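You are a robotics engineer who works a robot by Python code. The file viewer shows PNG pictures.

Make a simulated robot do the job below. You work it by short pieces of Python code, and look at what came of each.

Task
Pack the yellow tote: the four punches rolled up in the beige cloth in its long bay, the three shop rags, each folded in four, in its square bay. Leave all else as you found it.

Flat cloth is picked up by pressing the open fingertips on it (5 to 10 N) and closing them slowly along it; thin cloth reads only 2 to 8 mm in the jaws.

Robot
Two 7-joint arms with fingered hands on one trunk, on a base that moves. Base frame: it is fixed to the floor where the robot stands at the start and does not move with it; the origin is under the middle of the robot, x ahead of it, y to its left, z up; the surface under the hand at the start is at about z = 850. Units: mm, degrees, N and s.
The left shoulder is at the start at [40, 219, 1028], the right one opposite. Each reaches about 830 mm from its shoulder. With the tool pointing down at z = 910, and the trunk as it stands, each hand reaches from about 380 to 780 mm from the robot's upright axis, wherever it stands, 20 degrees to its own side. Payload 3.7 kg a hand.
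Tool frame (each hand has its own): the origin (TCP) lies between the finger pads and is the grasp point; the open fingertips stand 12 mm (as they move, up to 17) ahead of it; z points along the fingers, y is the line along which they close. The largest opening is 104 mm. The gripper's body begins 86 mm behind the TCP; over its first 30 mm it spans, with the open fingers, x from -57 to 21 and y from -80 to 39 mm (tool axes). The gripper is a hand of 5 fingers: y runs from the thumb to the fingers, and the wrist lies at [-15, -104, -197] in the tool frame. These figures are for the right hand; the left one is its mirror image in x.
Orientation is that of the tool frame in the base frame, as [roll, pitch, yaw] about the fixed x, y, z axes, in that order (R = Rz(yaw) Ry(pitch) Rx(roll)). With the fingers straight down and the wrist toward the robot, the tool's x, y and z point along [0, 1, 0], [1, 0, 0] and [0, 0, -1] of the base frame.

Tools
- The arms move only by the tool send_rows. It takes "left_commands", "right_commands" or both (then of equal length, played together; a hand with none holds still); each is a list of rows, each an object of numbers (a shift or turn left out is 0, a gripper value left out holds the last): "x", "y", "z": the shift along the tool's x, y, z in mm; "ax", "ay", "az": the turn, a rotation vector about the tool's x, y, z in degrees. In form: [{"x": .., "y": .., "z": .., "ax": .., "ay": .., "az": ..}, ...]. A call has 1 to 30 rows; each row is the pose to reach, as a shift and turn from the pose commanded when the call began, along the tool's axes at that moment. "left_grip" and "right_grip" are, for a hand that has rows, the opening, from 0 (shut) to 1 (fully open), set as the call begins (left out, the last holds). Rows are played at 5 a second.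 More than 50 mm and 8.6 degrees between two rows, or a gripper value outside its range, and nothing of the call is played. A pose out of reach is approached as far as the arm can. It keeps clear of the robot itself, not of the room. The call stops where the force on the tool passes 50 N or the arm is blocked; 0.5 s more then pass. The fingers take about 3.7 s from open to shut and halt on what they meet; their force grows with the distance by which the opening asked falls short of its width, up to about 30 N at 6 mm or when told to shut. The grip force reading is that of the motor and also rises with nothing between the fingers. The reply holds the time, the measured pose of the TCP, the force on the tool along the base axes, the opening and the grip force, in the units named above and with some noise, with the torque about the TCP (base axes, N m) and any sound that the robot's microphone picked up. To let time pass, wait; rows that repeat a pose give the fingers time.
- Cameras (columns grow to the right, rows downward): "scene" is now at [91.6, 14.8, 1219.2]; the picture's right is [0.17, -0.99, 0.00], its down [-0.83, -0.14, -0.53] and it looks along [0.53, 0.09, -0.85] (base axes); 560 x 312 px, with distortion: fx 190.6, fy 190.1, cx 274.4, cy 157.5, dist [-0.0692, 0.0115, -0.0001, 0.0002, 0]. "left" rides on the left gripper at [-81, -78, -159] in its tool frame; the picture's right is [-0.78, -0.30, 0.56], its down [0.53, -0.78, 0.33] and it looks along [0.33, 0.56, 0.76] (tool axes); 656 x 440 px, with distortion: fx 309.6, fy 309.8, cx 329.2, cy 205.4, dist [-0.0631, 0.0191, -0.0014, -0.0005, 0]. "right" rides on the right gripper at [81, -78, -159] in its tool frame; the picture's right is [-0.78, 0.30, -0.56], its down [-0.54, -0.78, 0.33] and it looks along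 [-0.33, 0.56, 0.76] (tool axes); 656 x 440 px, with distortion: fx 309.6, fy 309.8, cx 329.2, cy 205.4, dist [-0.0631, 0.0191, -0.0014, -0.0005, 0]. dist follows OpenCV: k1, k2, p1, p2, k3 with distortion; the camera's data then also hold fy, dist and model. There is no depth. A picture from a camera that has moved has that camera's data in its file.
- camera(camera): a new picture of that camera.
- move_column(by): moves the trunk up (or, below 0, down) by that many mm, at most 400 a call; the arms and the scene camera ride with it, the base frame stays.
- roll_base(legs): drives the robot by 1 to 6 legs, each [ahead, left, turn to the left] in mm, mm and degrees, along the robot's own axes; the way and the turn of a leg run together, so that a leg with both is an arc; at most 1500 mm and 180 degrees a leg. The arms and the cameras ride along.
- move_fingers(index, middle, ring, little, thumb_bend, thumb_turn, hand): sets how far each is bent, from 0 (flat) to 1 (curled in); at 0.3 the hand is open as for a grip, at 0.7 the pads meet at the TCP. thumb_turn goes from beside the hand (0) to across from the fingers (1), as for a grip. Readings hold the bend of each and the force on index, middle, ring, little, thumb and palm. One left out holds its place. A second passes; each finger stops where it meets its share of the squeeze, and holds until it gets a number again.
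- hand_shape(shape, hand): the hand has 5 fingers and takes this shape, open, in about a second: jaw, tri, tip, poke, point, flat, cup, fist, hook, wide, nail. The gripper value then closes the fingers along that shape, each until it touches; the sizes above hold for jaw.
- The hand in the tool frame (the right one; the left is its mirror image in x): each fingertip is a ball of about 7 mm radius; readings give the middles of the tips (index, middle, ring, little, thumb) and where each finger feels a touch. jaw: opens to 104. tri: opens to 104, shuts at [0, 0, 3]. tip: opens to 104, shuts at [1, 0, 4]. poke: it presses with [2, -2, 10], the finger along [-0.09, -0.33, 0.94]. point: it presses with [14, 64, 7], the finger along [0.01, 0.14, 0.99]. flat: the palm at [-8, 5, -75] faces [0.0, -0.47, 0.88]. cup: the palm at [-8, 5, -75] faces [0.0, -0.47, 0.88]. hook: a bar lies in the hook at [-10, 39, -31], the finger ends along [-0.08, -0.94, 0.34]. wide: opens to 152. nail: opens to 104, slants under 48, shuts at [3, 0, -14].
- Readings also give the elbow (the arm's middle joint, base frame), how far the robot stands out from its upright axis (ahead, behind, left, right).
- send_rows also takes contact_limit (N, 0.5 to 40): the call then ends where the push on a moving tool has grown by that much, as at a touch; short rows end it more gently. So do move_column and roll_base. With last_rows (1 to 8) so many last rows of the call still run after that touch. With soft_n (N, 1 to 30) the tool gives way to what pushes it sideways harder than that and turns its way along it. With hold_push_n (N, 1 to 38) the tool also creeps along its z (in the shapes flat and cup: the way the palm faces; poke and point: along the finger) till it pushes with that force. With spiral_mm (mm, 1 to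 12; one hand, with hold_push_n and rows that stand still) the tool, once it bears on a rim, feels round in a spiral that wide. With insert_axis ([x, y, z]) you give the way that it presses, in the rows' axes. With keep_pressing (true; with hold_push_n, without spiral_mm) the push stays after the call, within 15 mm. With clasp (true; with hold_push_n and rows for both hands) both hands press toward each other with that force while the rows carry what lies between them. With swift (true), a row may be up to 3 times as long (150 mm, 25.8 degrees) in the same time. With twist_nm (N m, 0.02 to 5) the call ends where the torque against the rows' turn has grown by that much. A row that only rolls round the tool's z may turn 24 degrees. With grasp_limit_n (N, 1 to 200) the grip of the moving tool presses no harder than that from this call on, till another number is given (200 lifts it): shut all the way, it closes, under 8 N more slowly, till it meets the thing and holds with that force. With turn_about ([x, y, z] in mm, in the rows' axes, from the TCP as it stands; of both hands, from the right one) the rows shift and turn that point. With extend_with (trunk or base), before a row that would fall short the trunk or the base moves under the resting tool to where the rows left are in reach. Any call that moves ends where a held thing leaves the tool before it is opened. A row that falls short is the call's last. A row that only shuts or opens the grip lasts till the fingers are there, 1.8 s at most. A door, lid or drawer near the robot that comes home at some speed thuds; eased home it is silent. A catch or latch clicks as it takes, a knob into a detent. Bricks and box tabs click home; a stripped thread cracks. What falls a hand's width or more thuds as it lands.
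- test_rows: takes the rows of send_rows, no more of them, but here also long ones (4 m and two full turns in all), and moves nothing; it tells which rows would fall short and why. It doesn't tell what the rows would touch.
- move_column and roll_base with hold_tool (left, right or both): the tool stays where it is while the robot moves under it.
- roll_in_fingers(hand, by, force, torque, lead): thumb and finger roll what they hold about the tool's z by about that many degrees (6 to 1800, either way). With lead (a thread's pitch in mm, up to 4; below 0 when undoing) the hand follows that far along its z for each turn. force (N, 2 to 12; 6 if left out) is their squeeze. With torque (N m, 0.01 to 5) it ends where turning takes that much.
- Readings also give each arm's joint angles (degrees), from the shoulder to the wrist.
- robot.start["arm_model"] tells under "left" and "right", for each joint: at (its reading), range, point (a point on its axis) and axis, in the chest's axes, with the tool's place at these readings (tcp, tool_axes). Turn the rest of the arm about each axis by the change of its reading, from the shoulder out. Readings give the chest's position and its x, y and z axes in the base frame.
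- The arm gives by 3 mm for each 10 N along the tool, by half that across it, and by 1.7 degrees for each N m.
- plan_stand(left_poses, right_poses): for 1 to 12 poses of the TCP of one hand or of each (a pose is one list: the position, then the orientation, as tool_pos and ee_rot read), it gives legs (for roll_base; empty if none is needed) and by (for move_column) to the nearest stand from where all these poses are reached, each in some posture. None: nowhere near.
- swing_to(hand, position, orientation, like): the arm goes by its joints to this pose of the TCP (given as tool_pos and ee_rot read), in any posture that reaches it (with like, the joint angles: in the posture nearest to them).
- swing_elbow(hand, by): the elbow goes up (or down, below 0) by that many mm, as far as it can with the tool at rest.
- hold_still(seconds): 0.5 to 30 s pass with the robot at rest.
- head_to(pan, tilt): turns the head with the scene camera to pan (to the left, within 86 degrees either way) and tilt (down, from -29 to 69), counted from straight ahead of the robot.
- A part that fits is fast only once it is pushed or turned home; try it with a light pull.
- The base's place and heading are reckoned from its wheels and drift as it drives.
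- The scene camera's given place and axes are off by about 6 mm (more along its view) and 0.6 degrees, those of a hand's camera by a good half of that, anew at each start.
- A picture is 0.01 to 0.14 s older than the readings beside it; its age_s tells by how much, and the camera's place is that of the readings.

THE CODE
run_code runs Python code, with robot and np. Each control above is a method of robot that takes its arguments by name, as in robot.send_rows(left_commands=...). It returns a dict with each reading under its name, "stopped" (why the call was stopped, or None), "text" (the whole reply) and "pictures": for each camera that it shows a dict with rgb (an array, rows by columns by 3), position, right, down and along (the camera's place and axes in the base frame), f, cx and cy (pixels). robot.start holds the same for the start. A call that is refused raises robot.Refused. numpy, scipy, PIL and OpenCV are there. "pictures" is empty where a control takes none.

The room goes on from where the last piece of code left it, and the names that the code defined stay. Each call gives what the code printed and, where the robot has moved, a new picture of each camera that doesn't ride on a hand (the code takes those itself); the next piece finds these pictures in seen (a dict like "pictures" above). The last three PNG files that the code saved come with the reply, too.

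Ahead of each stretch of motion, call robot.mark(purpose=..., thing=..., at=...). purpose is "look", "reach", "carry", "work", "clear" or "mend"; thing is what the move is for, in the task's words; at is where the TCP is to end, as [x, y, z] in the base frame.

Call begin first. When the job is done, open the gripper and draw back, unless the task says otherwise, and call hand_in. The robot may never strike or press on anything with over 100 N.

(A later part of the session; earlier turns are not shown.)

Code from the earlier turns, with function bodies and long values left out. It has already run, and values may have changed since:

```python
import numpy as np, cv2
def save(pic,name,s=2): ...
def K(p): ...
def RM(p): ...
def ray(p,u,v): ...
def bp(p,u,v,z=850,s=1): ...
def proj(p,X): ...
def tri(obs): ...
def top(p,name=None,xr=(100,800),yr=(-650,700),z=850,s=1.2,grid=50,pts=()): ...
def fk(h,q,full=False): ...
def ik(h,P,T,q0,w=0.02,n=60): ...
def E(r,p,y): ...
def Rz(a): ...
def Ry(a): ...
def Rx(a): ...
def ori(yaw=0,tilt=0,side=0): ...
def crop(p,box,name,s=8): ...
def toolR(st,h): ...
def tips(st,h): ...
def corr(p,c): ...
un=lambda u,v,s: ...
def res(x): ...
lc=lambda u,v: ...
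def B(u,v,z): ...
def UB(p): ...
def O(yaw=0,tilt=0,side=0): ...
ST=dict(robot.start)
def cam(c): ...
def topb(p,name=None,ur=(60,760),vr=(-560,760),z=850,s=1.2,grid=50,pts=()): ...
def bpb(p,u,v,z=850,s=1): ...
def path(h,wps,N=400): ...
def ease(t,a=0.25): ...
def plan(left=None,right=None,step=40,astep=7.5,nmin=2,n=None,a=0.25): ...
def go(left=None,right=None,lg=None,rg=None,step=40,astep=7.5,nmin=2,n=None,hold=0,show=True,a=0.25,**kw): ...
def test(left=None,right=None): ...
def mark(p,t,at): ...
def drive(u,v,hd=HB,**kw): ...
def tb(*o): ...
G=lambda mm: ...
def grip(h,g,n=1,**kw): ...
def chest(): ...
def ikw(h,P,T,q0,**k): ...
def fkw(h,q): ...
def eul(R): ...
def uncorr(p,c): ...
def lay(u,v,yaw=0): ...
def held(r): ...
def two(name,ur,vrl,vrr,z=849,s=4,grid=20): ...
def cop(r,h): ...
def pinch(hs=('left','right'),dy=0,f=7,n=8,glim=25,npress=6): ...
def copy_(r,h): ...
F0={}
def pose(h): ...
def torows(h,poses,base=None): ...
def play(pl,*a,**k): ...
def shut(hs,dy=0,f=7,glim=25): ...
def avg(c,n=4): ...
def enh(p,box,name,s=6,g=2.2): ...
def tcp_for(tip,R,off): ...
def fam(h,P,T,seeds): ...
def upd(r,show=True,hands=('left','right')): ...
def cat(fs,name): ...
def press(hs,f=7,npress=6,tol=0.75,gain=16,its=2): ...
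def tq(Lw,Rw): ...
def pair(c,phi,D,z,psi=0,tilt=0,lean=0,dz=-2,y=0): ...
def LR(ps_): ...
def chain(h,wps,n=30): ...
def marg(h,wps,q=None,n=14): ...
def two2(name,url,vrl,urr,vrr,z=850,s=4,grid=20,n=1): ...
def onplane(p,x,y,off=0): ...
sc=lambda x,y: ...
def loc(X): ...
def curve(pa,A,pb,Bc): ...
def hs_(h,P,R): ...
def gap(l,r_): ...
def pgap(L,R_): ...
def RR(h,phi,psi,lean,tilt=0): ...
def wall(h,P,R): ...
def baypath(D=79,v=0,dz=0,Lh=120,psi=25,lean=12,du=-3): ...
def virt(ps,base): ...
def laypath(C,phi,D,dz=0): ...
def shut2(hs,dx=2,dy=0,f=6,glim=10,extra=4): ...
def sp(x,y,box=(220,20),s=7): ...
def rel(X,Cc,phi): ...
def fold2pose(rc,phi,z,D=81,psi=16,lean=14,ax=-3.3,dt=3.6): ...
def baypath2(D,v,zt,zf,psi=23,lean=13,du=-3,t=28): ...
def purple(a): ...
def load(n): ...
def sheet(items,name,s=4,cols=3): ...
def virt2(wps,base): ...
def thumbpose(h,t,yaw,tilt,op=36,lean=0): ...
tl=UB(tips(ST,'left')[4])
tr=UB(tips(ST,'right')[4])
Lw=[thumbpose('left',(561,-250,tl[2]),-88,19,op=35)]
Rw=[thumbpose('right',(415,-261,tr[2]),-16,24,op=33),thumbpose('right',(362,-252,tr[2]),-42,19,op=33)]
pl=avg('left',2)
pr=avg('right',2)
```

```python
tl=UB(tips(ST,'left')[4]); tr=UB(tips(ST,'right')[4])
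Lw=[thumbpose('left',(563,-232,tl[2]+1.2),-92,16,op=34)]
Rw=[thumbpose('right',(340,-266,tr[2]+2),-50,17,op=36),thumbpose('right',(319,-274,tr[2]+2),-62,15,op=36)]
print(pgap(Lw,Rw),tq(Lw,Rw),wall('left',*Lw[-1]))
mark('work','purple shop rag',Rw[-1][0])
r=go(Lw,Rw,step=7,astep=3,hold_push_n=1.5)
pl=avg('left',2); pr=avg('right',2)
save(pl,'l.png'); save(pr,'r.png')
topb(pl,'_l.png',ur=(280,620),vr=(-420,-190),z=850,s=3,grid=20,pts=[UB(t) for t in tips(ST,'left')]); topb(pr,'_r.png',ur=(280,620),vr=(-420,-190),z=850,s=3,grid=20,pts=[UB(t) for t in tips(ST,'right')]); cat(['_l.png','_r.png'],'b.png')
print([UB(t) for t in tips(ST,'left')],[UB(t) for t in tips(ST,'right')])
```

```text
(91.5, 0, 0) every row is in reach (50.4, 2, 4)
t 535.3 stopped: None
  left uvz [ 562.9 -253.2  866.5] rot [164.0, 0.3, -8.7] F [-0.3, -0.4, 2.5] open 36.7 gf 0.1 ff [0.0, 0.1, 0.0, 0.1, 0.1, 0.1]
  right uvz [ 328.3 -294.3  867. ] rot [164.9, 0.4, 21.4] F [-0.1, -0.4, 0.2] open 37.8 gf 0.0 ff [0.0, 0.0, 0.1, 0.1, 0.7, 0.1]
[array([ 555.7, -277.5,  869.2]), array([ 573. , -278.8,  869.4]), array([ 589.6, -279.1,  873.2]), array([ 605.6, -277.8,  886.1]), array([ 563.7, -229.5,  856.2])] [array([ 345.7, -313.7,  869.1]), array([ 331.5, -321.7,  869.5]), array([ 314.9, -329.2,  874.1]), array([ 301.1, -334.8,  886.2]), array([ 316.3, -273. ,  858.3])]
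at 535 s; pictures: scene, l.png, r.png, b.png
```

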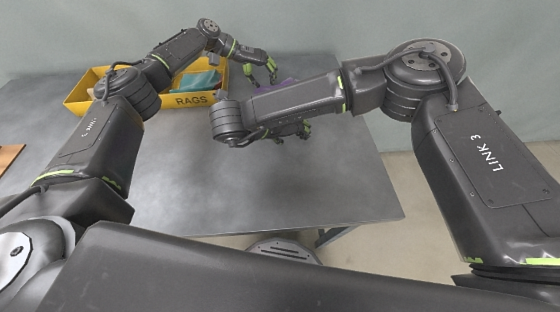

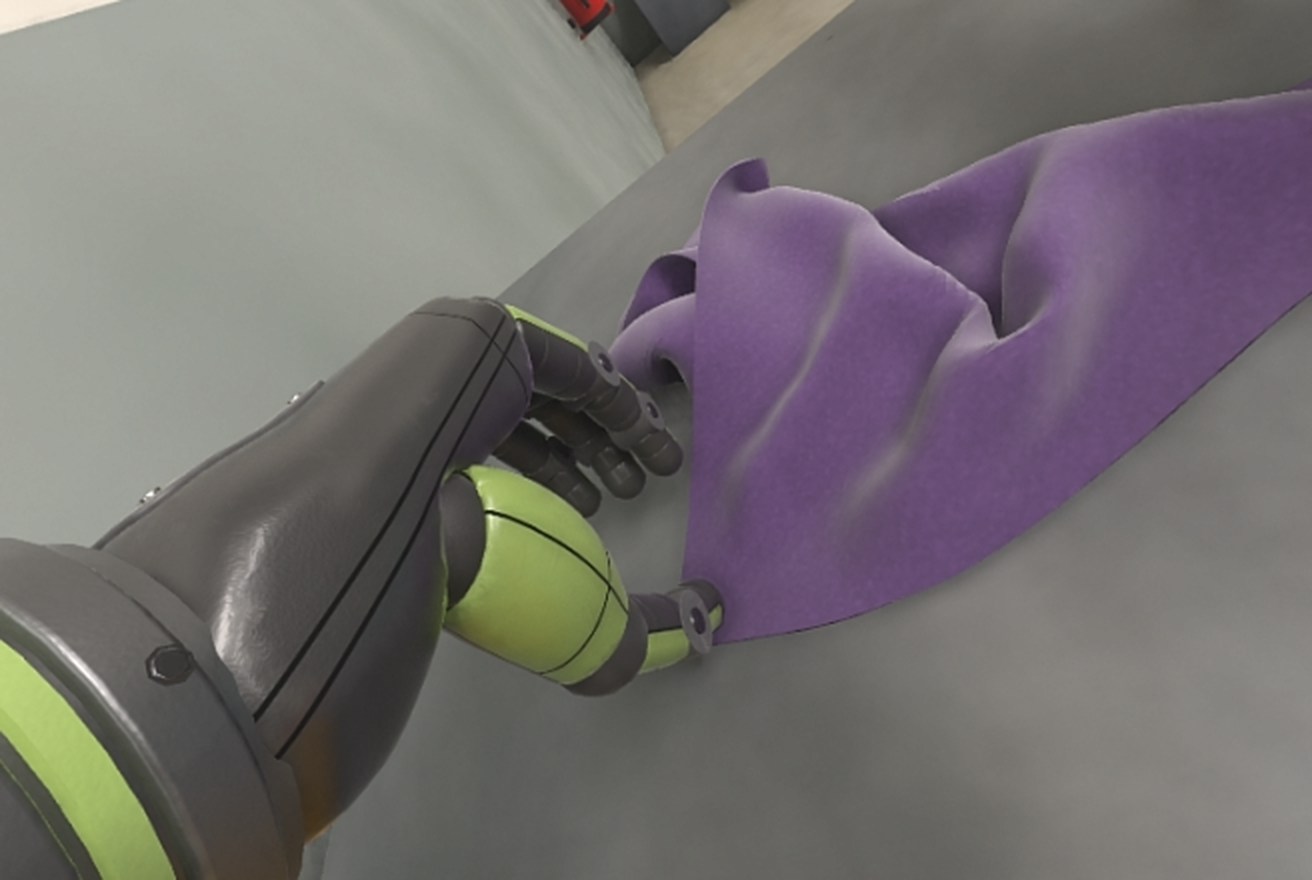

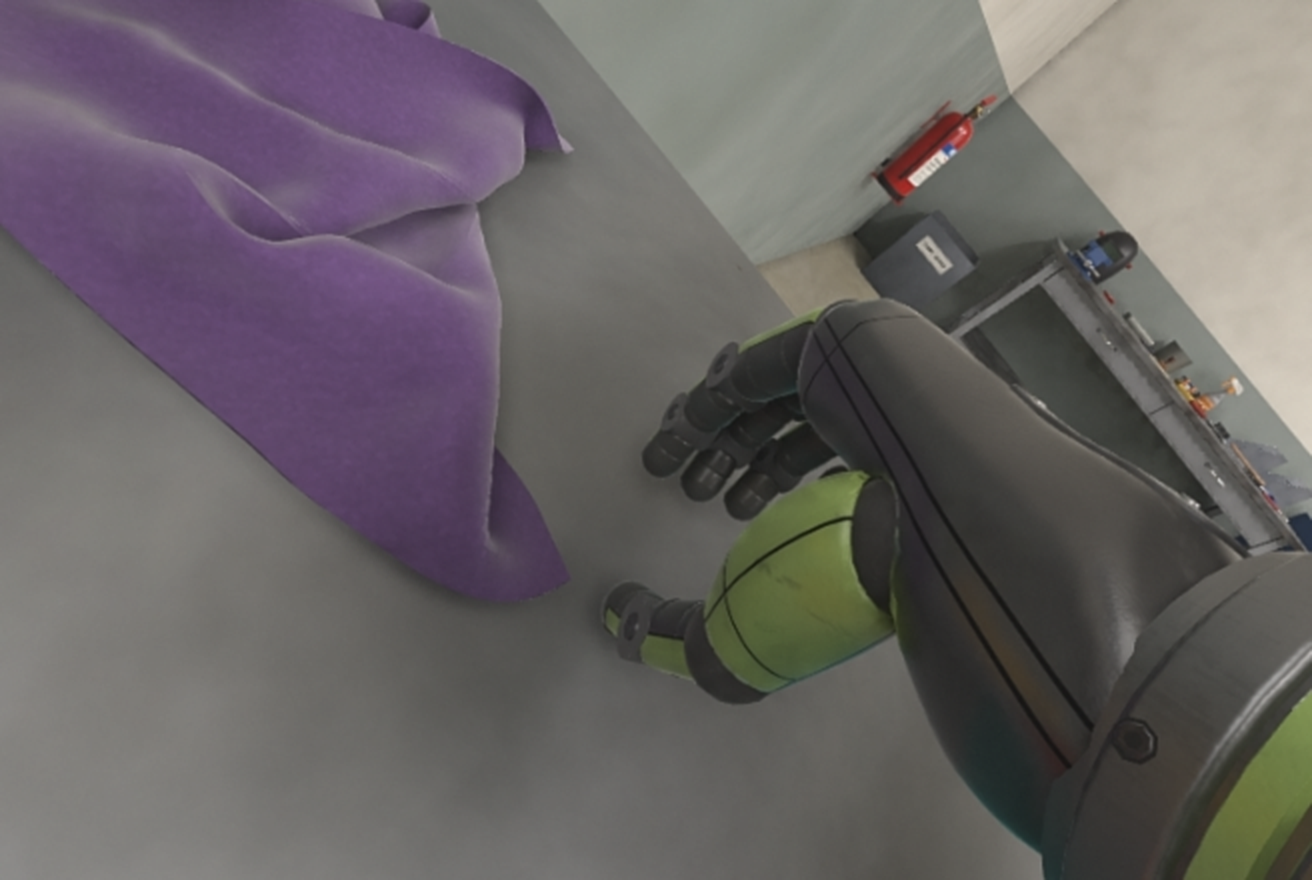

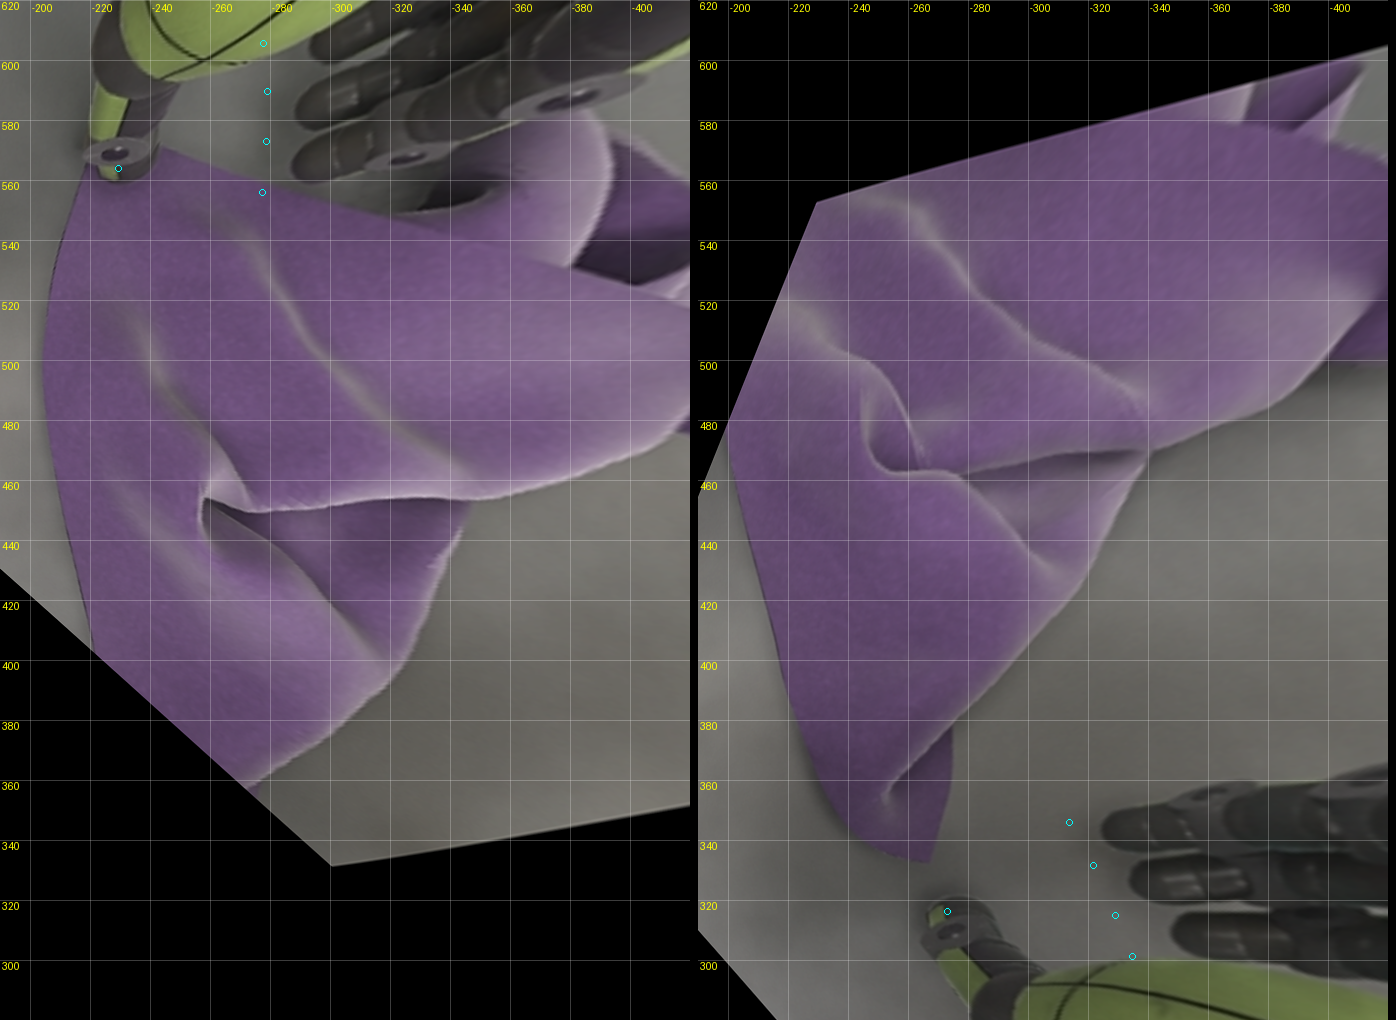

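```python
Lw=[thumbpose('left',(561,-229,864),-93,13,op=36),thumbpose('left',(553,-225.5,864),-99,3,op=36),thumbpose('left',(552.5,-225,858.5),-100,-0.5,op=36)]
Rw=[thumbpose('right',(318,-268,872),-52,18,op=36),thumbpose('right',(338,-249,873),-22,26,op=36),thumbpose('right',(344,-247,860),-17,27,op=36)]
print(pgap(Lw,Rw),tq(Lw,Rw),wall('left',*Lw[-1]))
mark('reach','purple shop rag',Lw[-1][0])
r=go(Lw,Rw,step=10,astep=5)
for h in ('left','right'): F0[h]=(np.array(ST[h+'_contact_force']),np.array(ST[h+'_moment']))
r=upd(robot.send_rows(left_commands=[{'x':0}]*5,right_commands=[{'x':0}]*5,hold_push_n=5))
print(copy_(r,'left'),copy_(r,'right'))
pl=avg('left',2); pr=avg('right',2)
save(pl,'l.png'); save(pr,'r.png')
topb(pl,'_l.png',ur=(280,620),vr=(-420,-190),z=850,s=3,grid=20,pts=[UB(t) for t in tips(ST,'left')]); topb(pr,'_r.png',ur=(280,620),vr=(-420,-190),z=850,s=3,grid=20,pts=[UB(t) for t in tips(ST,'right')]); cat(['_l.png','_r.png'],'b.png')
print([UB(t) for t in tips(ST,'left')],[UB(t) for t in tips(ST,'right')])
```

```text
(95.1, 0, 0) every row is in reach (76.2, 2, 9)
t 538.4 stopped: None
  left uvz [ 547.8 -249.5  860.4] rot [-179.6, 0.4, -16.8] F [-0.3, -0.2, -0.2] open 36.7 gf 0.0 ff [0.1, 0.0, 0.0, 0.0, 0.0, 0.0]
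  right uvz [ 365.2 -253.3  873.9] rot [153.1, 0.0, 66.1] F [-0.4, -0.7, -1.1] open 35.8 gf 0.0 ff [0.1, 0.1, 0.0, 0.0, 0.1, 0.0]
t 539.9 stopped: None
  left uvz [ 547.9 -250.3  859. ] rot [-179.8, 0.3, -16.7] F [-0.5, 0.3, 6.5] open 36.1 gf 0.1 ff [0.0, 0.1, 0.0, 0.0, 0.0, 0.0]
  right uvz [ 367.6 -253.6  870.1] rot [153.1, -0.1, 66.0] F [0.1, -0.6, 3.6] open 36.4 gf 0.0 ff [0.0, 0.0, 0.1, 0.1, 0.0, 0.0]
(np.float64(6.6966409240437885), np.float64(26.24312168457073)) (np.float64(4.002725615798467), np.float64(-26.029672839697973))
[array([ 537.5, -272.6,  855. ]), array([ 554.4, -276.9,  854.8]), array([ 570.6, -280.6,  858.5]), array([ 586. , -285.2,  871.4]), array([ 552.4, -225.1,  855.7])] [array([ 392.7, -255. ,  877.4]), array([ 388.1, -270.6,  877.7]), array([ 380.7, -287.4,  881.8]), array([ 372.4, -300.4,  893.2]), array([ 347.4, -247. ,  857.6])]
at 540 s; pictures: scene, l.png, r.png, b.png
```

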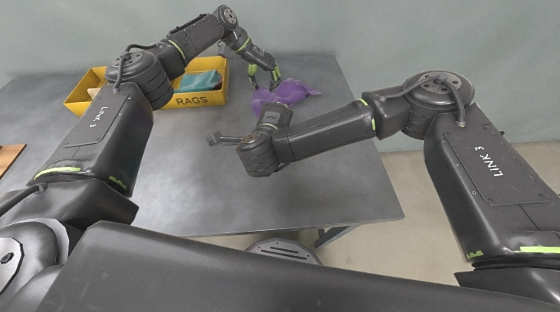

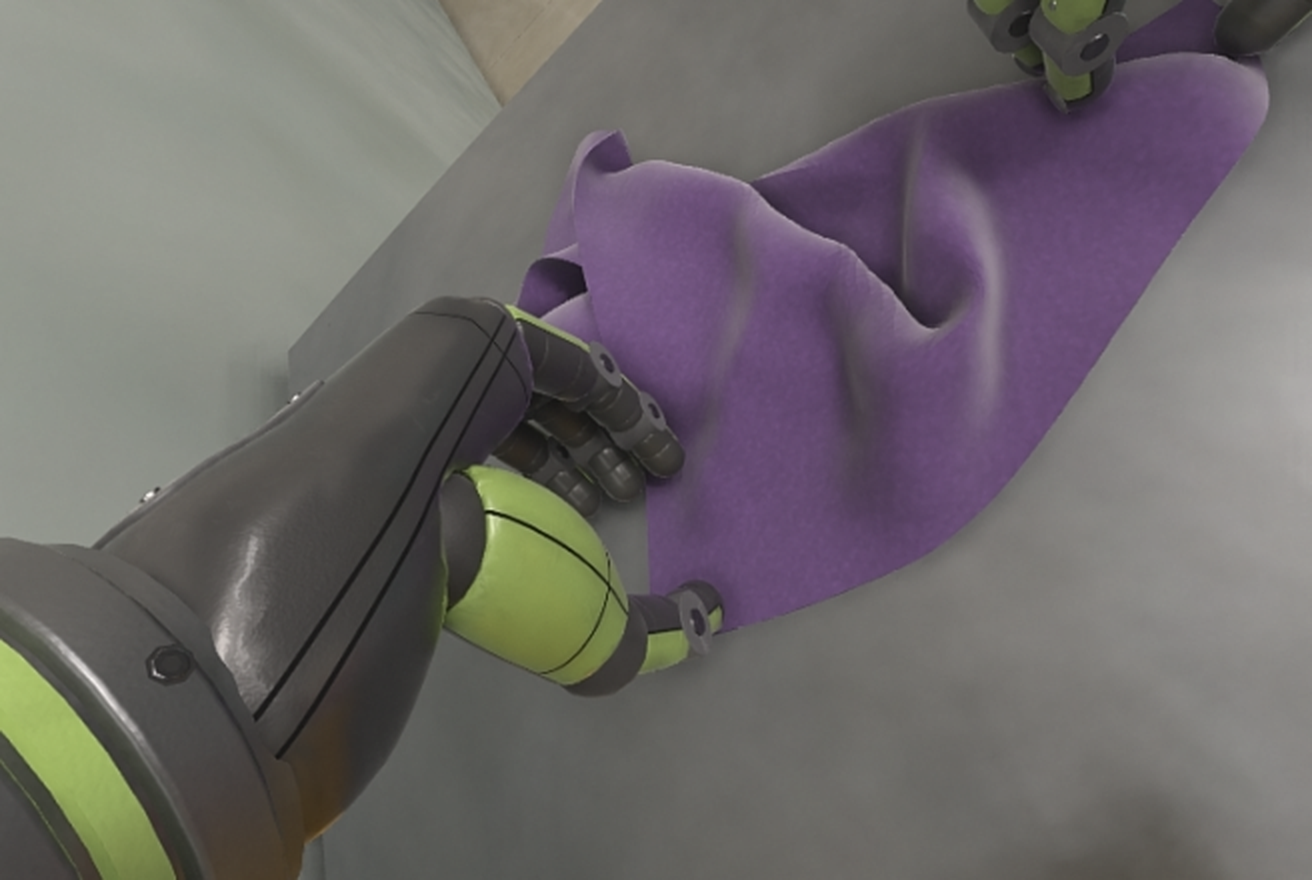

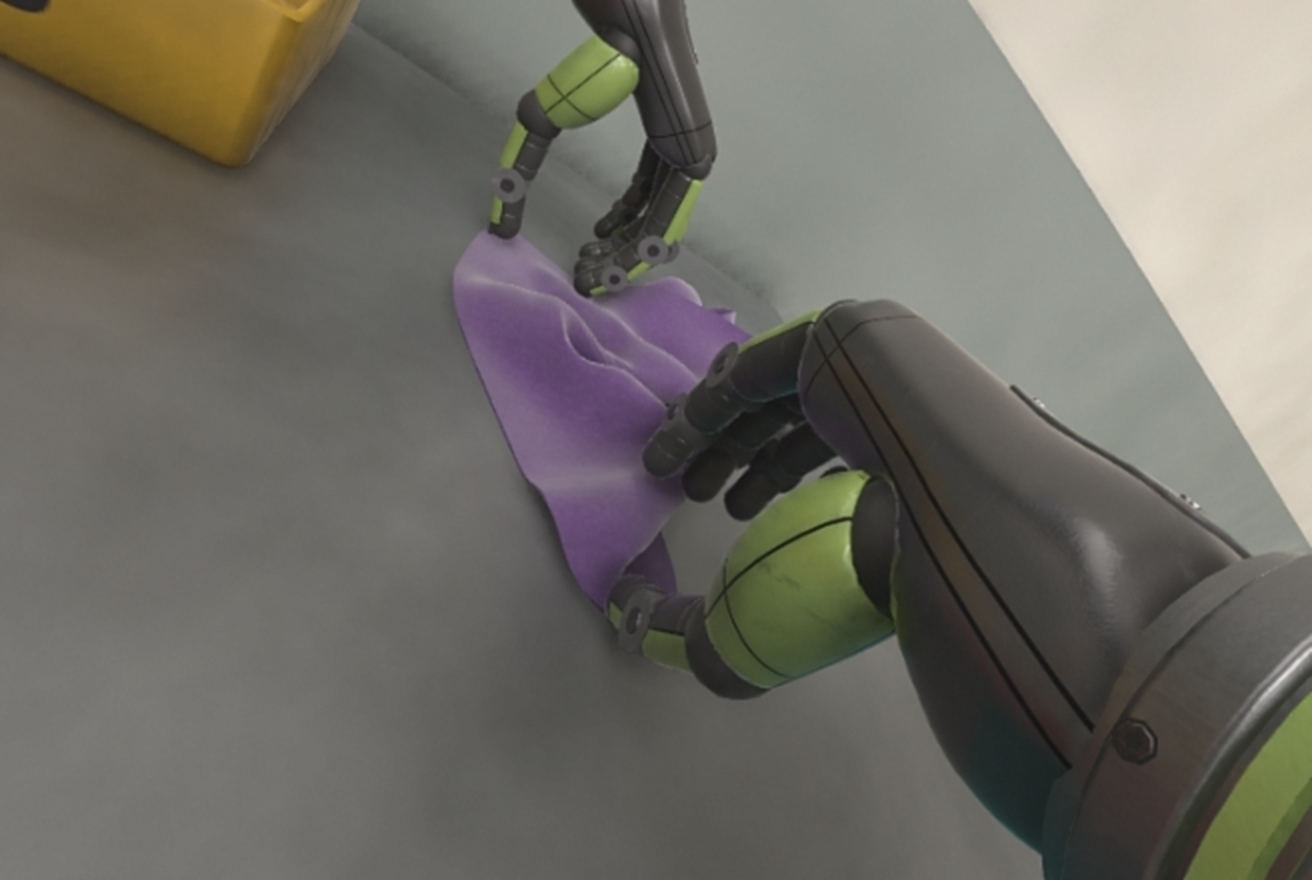

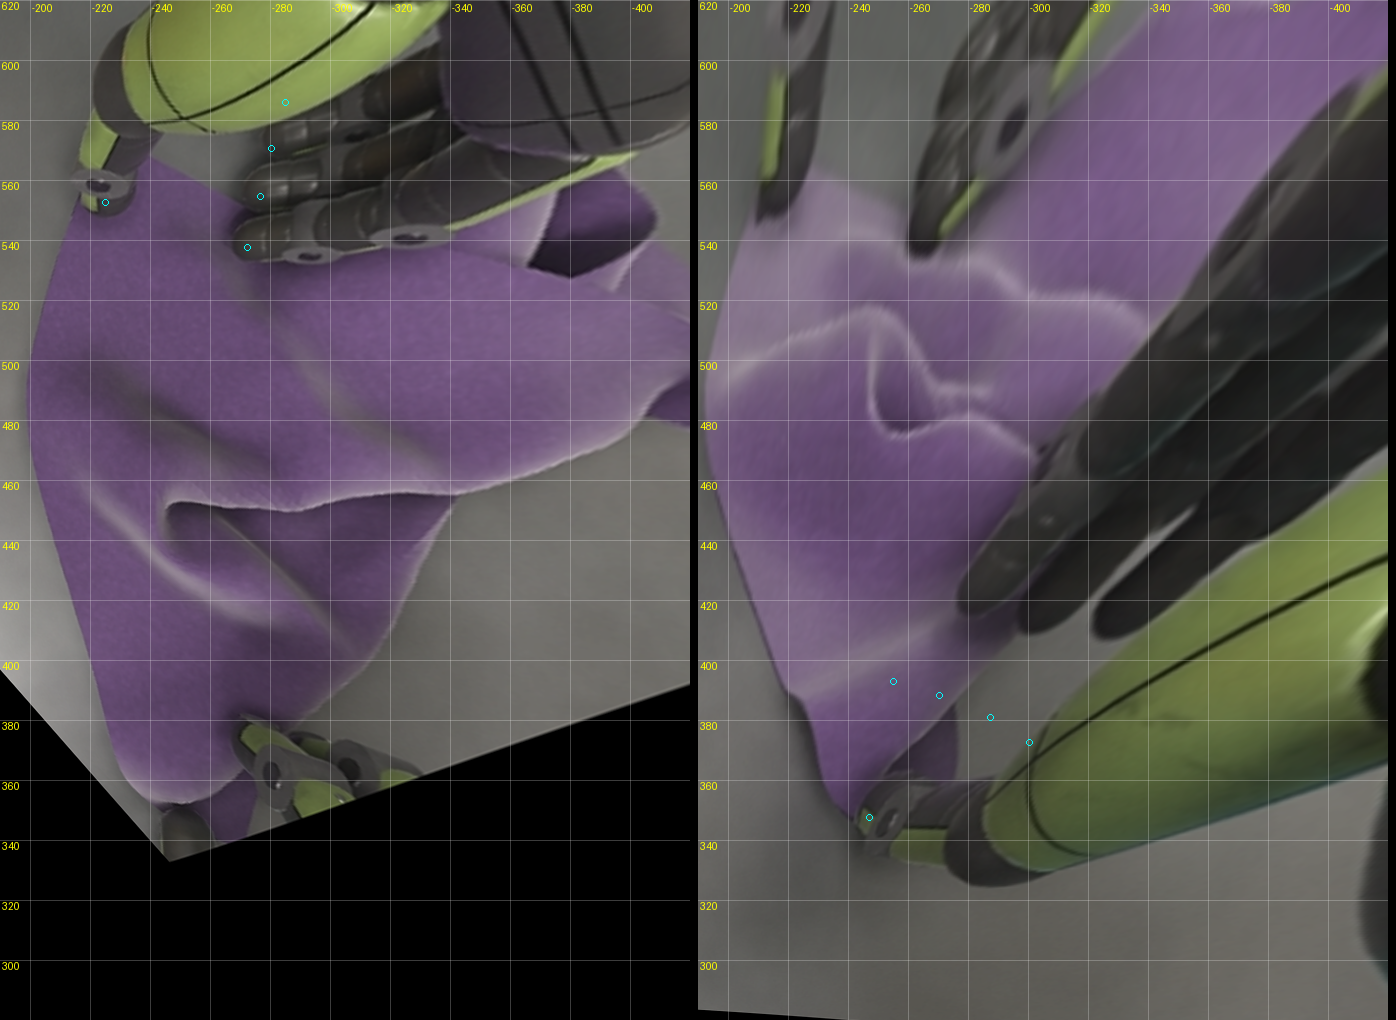

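```python
r=upd(robot.send_rows(left_commands=[{'ax':-0.6}]*3,hold_push_n=6),hands=('left',)); print(copy_(r,'left'))
r=shut2(('left',),dx=0,f=6,glim=10)
pl=cam('left'); save(pl,'l.png')
```

```text
t 540.7 stopped: None
  left uvz [ 548.  -250.1  858.9] rot [179.7, 0.4, -16.7] F [-0.4, 0.8, 5.3] open 36.4 gf 0.1 ff [0.0, 0.0, 0.0, 0.1, 0.1, 0.1]
(np.float64(5.50198045835062), np.float64(27.20129542474025))
t 544.9 stopped: None
  left uvz [ 547.7 -250.8  859. ] rot [179.9, 0.2, -16.7] F [0.5, -0.3, 5.9] open 0.0 gf 10.2 ff [0.0, 2.2, 0.1, 0.0, 0.0, 0.0]
   left [[-7.2, 3.5, 4.0], [10.1, 1.9, 4.8], [1.0, -9.3, 3.0]]
at 545 s; pictures: scene, l.png
```

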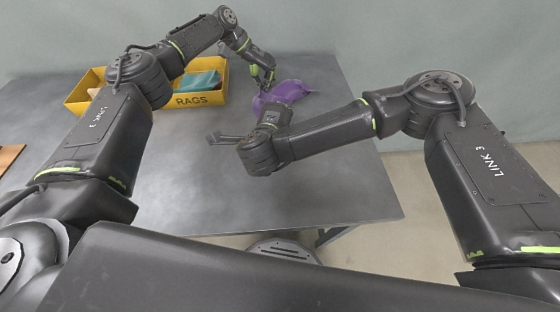

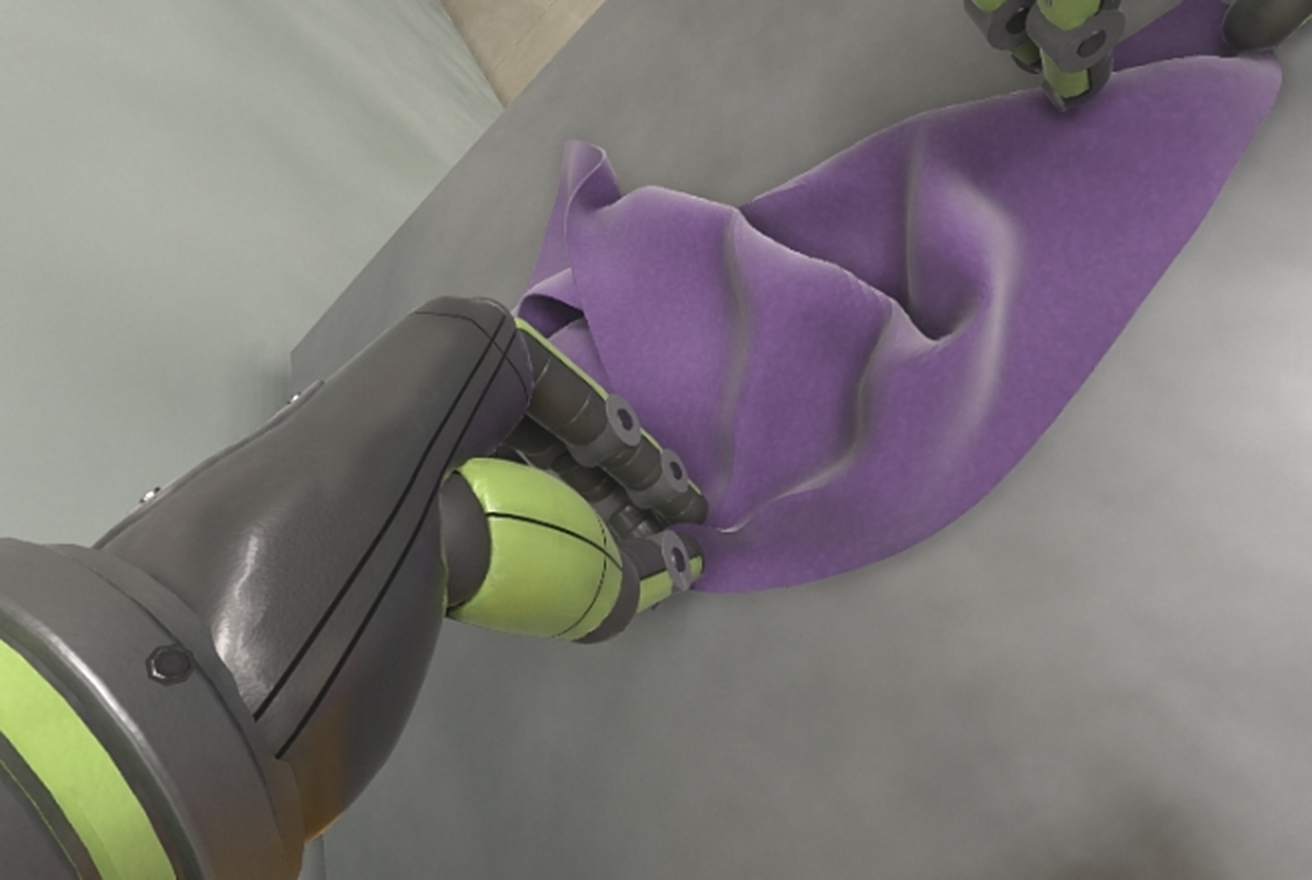

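```python
p,R=pose('left')
mark('work','purple shop rag',B(430,-45,900))
r=go([(B(542,-247,878),R),(B(528,-228,905),RR('left',-90,0,0,3))],None,step=9)
print([ST['left_fingertips'][i] for i in (0,1,4)],ST['right_contact_force'])
pl=cam('left'); save(pl,'l.png'); pr=cam('right'); save(pr,'r.png')
```

```text
t 547.2 stopped: None
  left uvz [ 527.5 -227.   905.5] rot [176.9, 0.3, -7.0] F [-0.1, -0.2, -0.6] open 0.0 gf 10.2 ff [0.1, 0.0, 0.0, 0.0, 0.1, 0.0]
[[-7.2, 3.5, 4.0], [11.1, 3.5, 4.6], [1.3, -8.9, 4.3]] [-0.9, -1.6, 7.1]
at 547 s; pictures: scene, l.png, r.png
```

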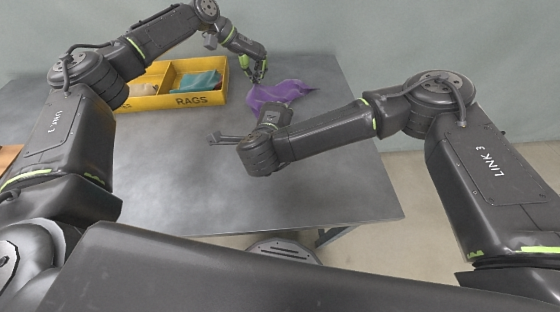

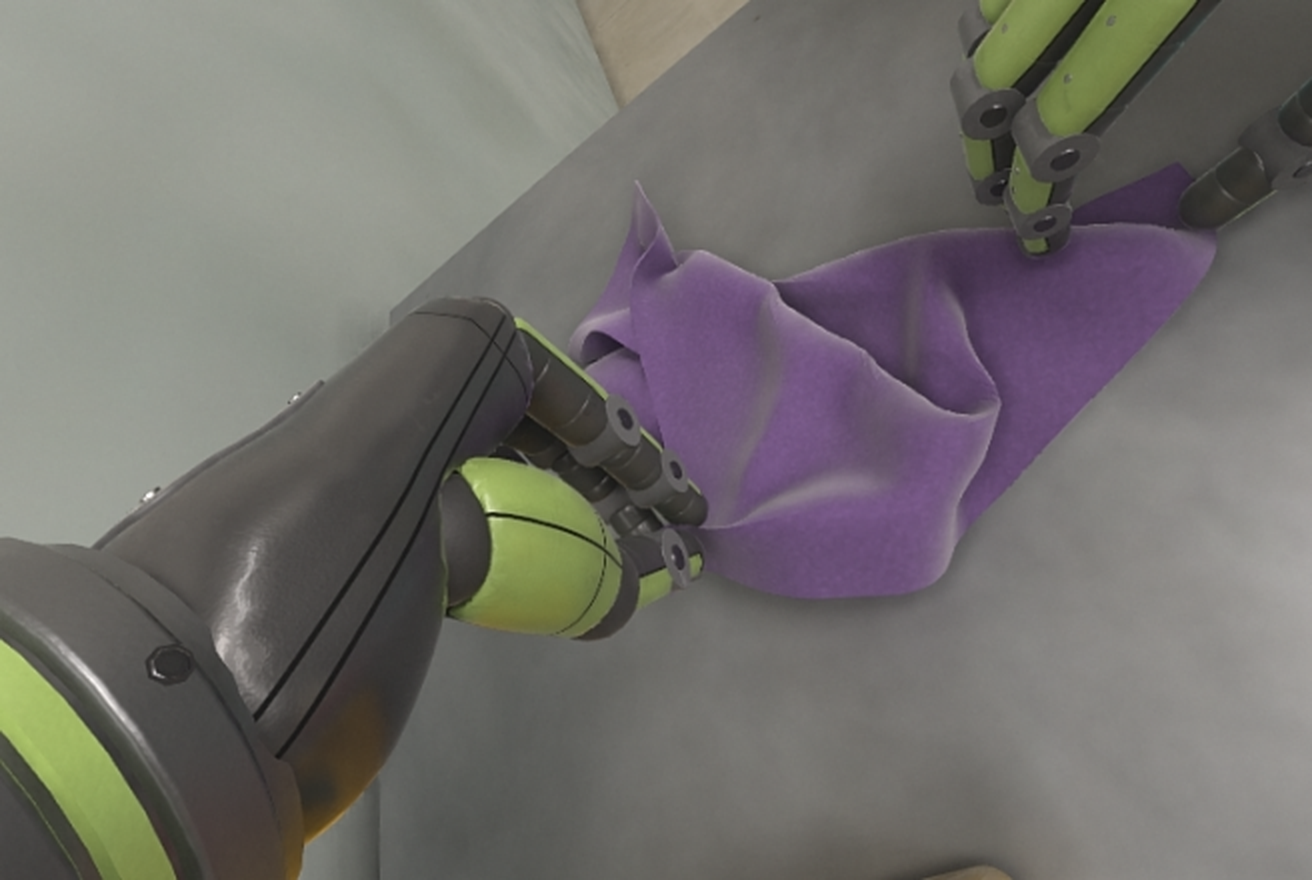

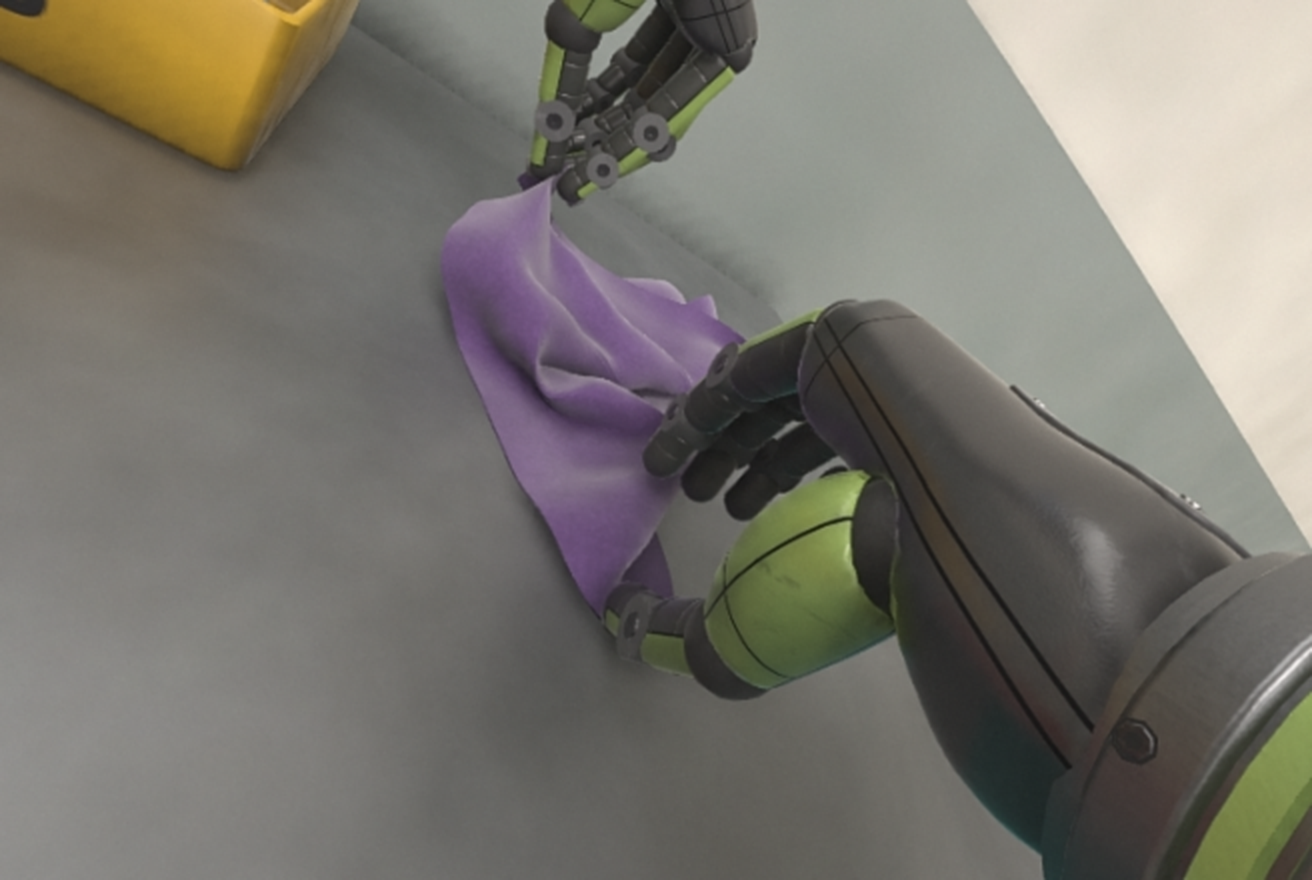

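```python
Lw=[(B(511,-158,943),RR('left',-62,0,0,8)),(B(473,-101,940),RR('left',-42,0,0,10)),(B(412,-49,893),RR('left',-18,0,0,10))]
f_=path('left',Lw); print(min(wall('left',*f_(t)) for t in np.linspace(0,1,30)), min(gap(f_(t),pose('right')) for t in np.linspace(0,1,30)), tq(Lw,None))
r=go(Lw,None,step=14,astep=5)
print([ST['left_fingertips'][i] for i in (0,1,4)],ST['right_contact_force'])
pl=avg('left',2); save(pl,'l.png'); pr=avg('right',2); save(pr,'r.png')
topb(pr,'b.png',ur=(280,620),vr=(-450,-20),z=850,s=2.6,grid=20,pts=[UB(t) for t in tips(ST,'right')])
```

```text
(16.8, 0, 14) (30.7, 0, 0) every row is in reach
t 553.2 stopped: None
  left uvz [412.4 -49.5 892.3] rot [169.9, -0.5, 65.3] F [-0.4, -0.5, -0.3] open 0.0 gf 10.1 ff [0.1, 0.0, 0.0, 0.0, 0.0, 0.0]
[[-6.9, 3.0, 4.1], [11.1, 3.5, 4.6], [0.9, -9.1, 3.1]] [-0.4, -0.9, 6.7]
at 553 s; pictures: scene, l.png, r.png, b.png
```

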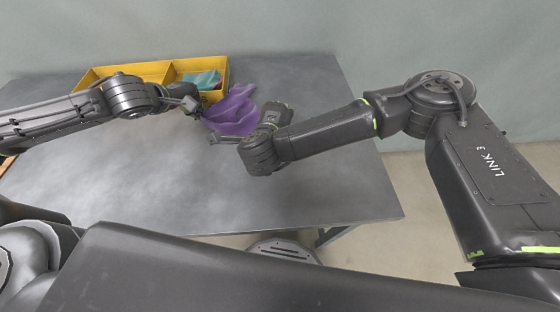

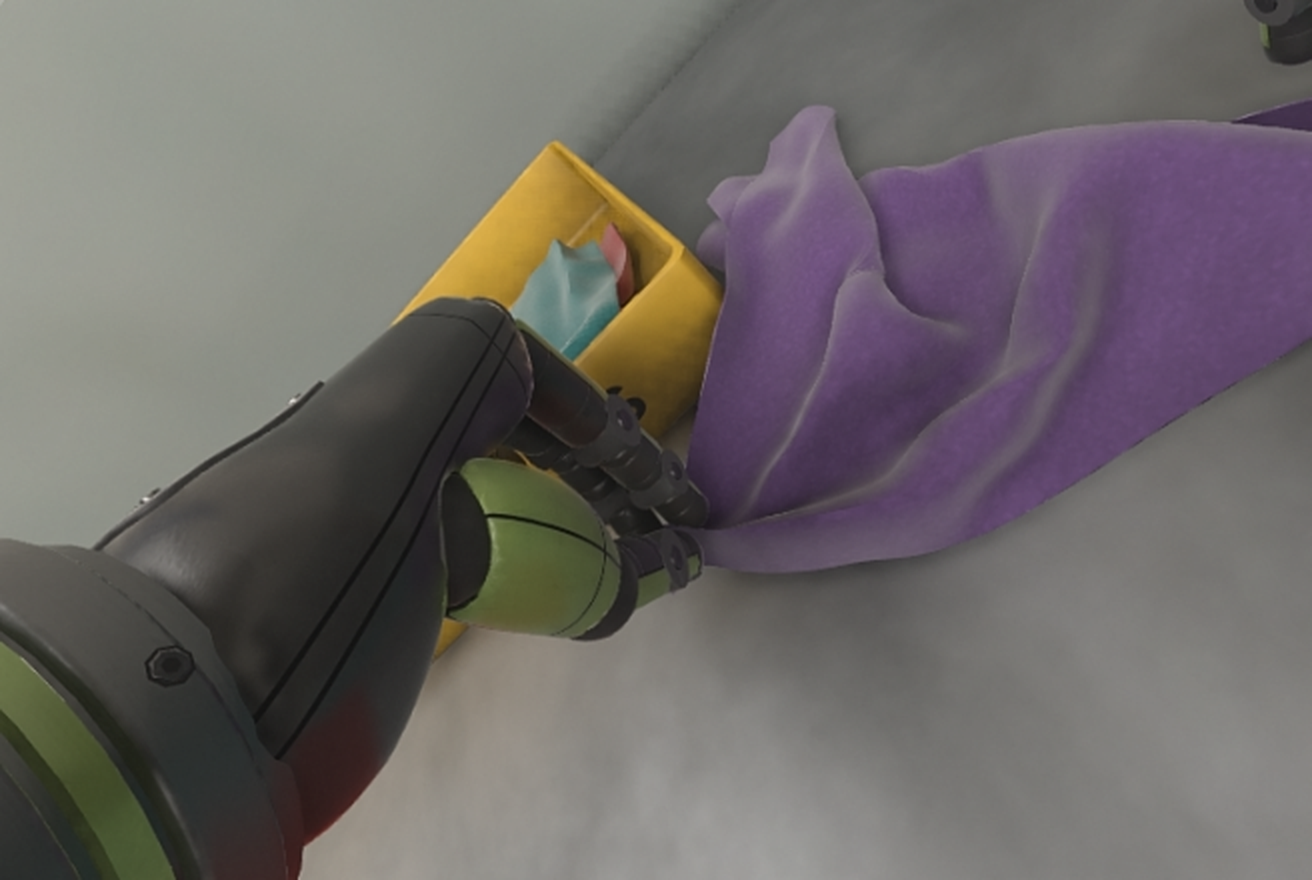

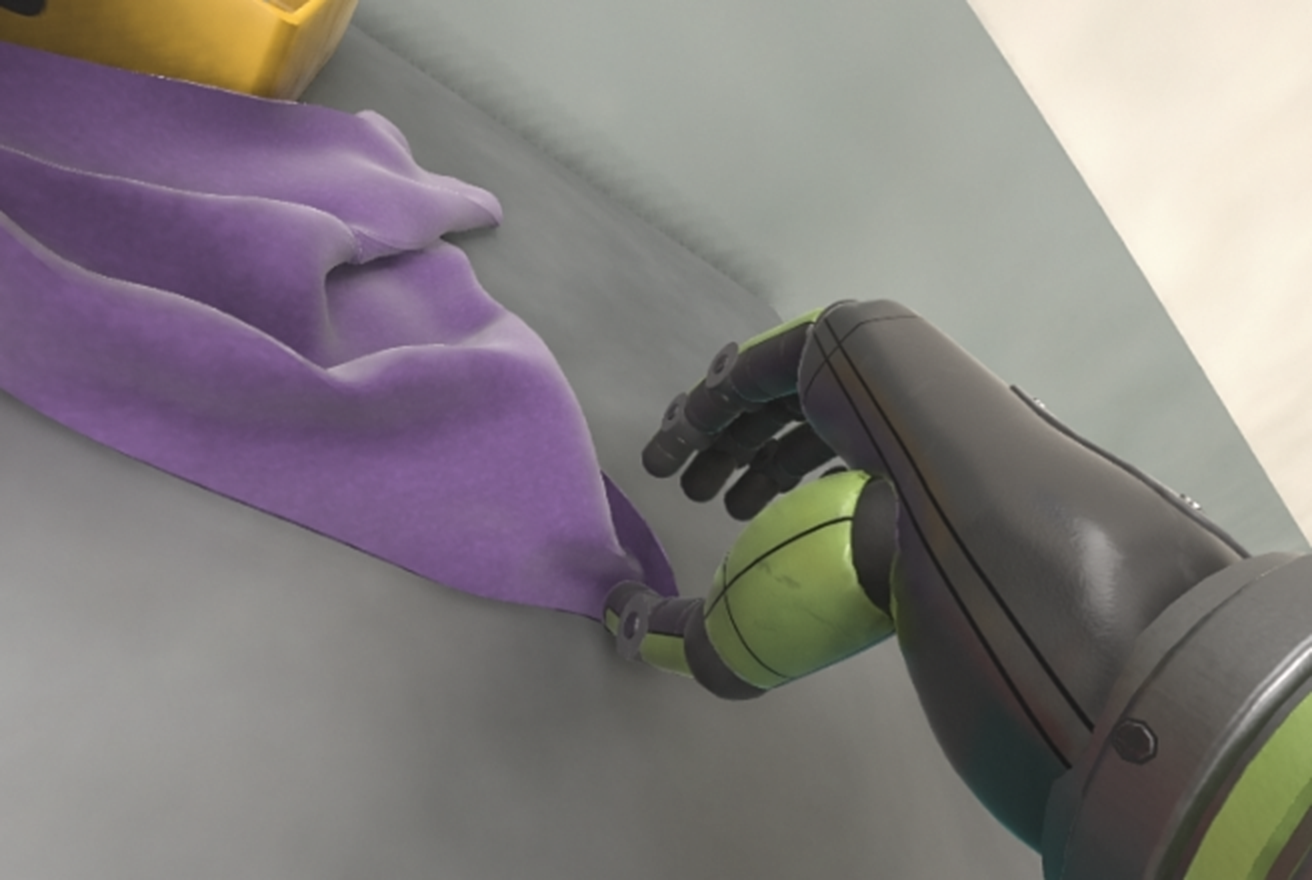

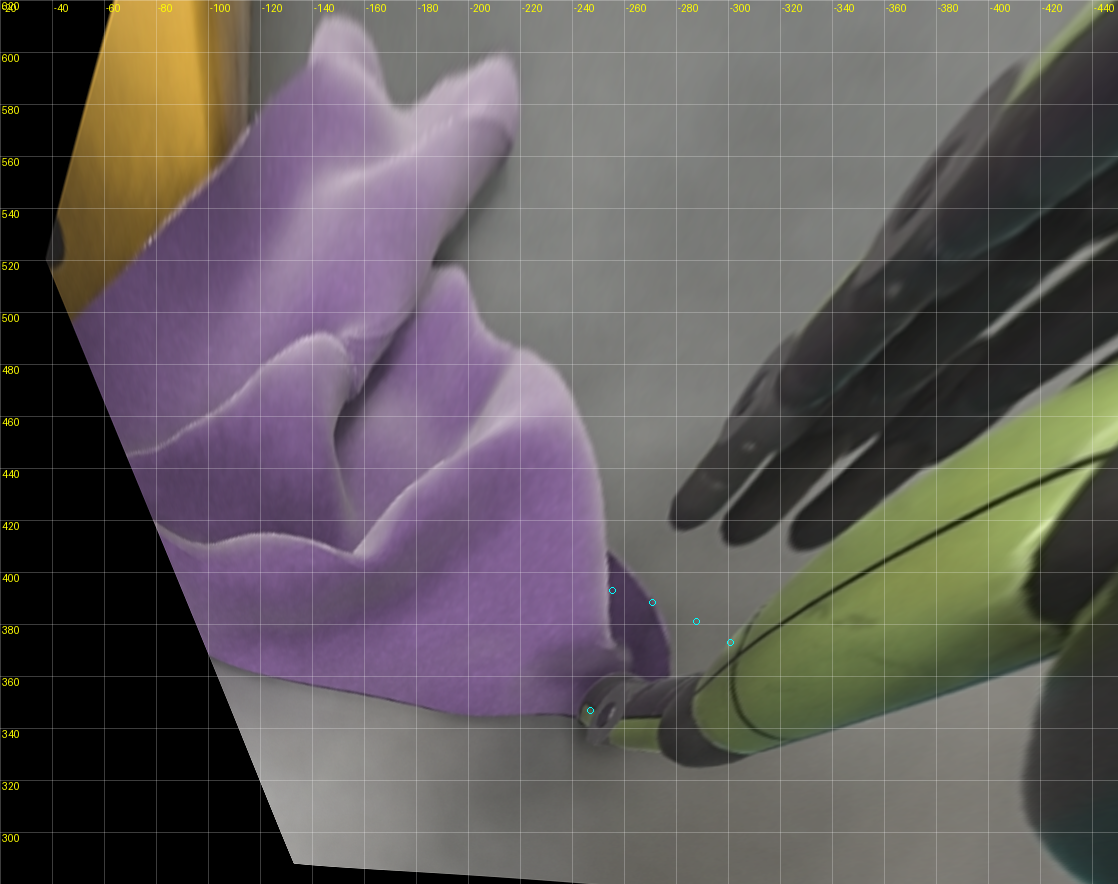

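```python
tr=UB(tips(ST,'right')[4])
Rw=[thumbpose('right',(tr[0]-1,tr[1]-1,tr[2]+0.3),-17,12,op=35),thumbpose('right',(tr[0]-1.5,tr[1]-1,tr[2]+0.3),-16,1.2,op=35)]
mark('reach','purple shop rag',Rw[-1][0])
r=go(None,Rw,step=6,astep=4,hold=2,hold_push_n=3)
print(copy_(r,'right'))
pr=avg('right',2); save(pr,'r.png')
topb(pr,'b.png',ur=(300,460),vr=(-330,-150),z=850,s=5,grid=10,pts=[UB(t) for t in tips(ST,'right')])
print([UB(t) for t in tips(ST,'right')])
```

```text
t 555.6 stopped: None
  right uvz [ 367.8 -254.9  860.6] rot [178.7, 0.0, 67.5] F [-1.0, 0.1, 4.3] open 36.1 gf 0.0 ff [0.1, 0.0, 0.1, 0.0, 0.0, 0.1]
(np.float64(5.418131961569935), np.float64(-41.09606874423882))
[array([ 393.6, -255.8,  856.7]), array([ 389.5, -271.6,  856.9]), array([ 384.5, -289.1,  861.5]), array([ 381.7, -303.8,  873.5]), array([ 342. , -247.5,  856.3])]
at 556 s; pictures: scene, r.png, b.png
```

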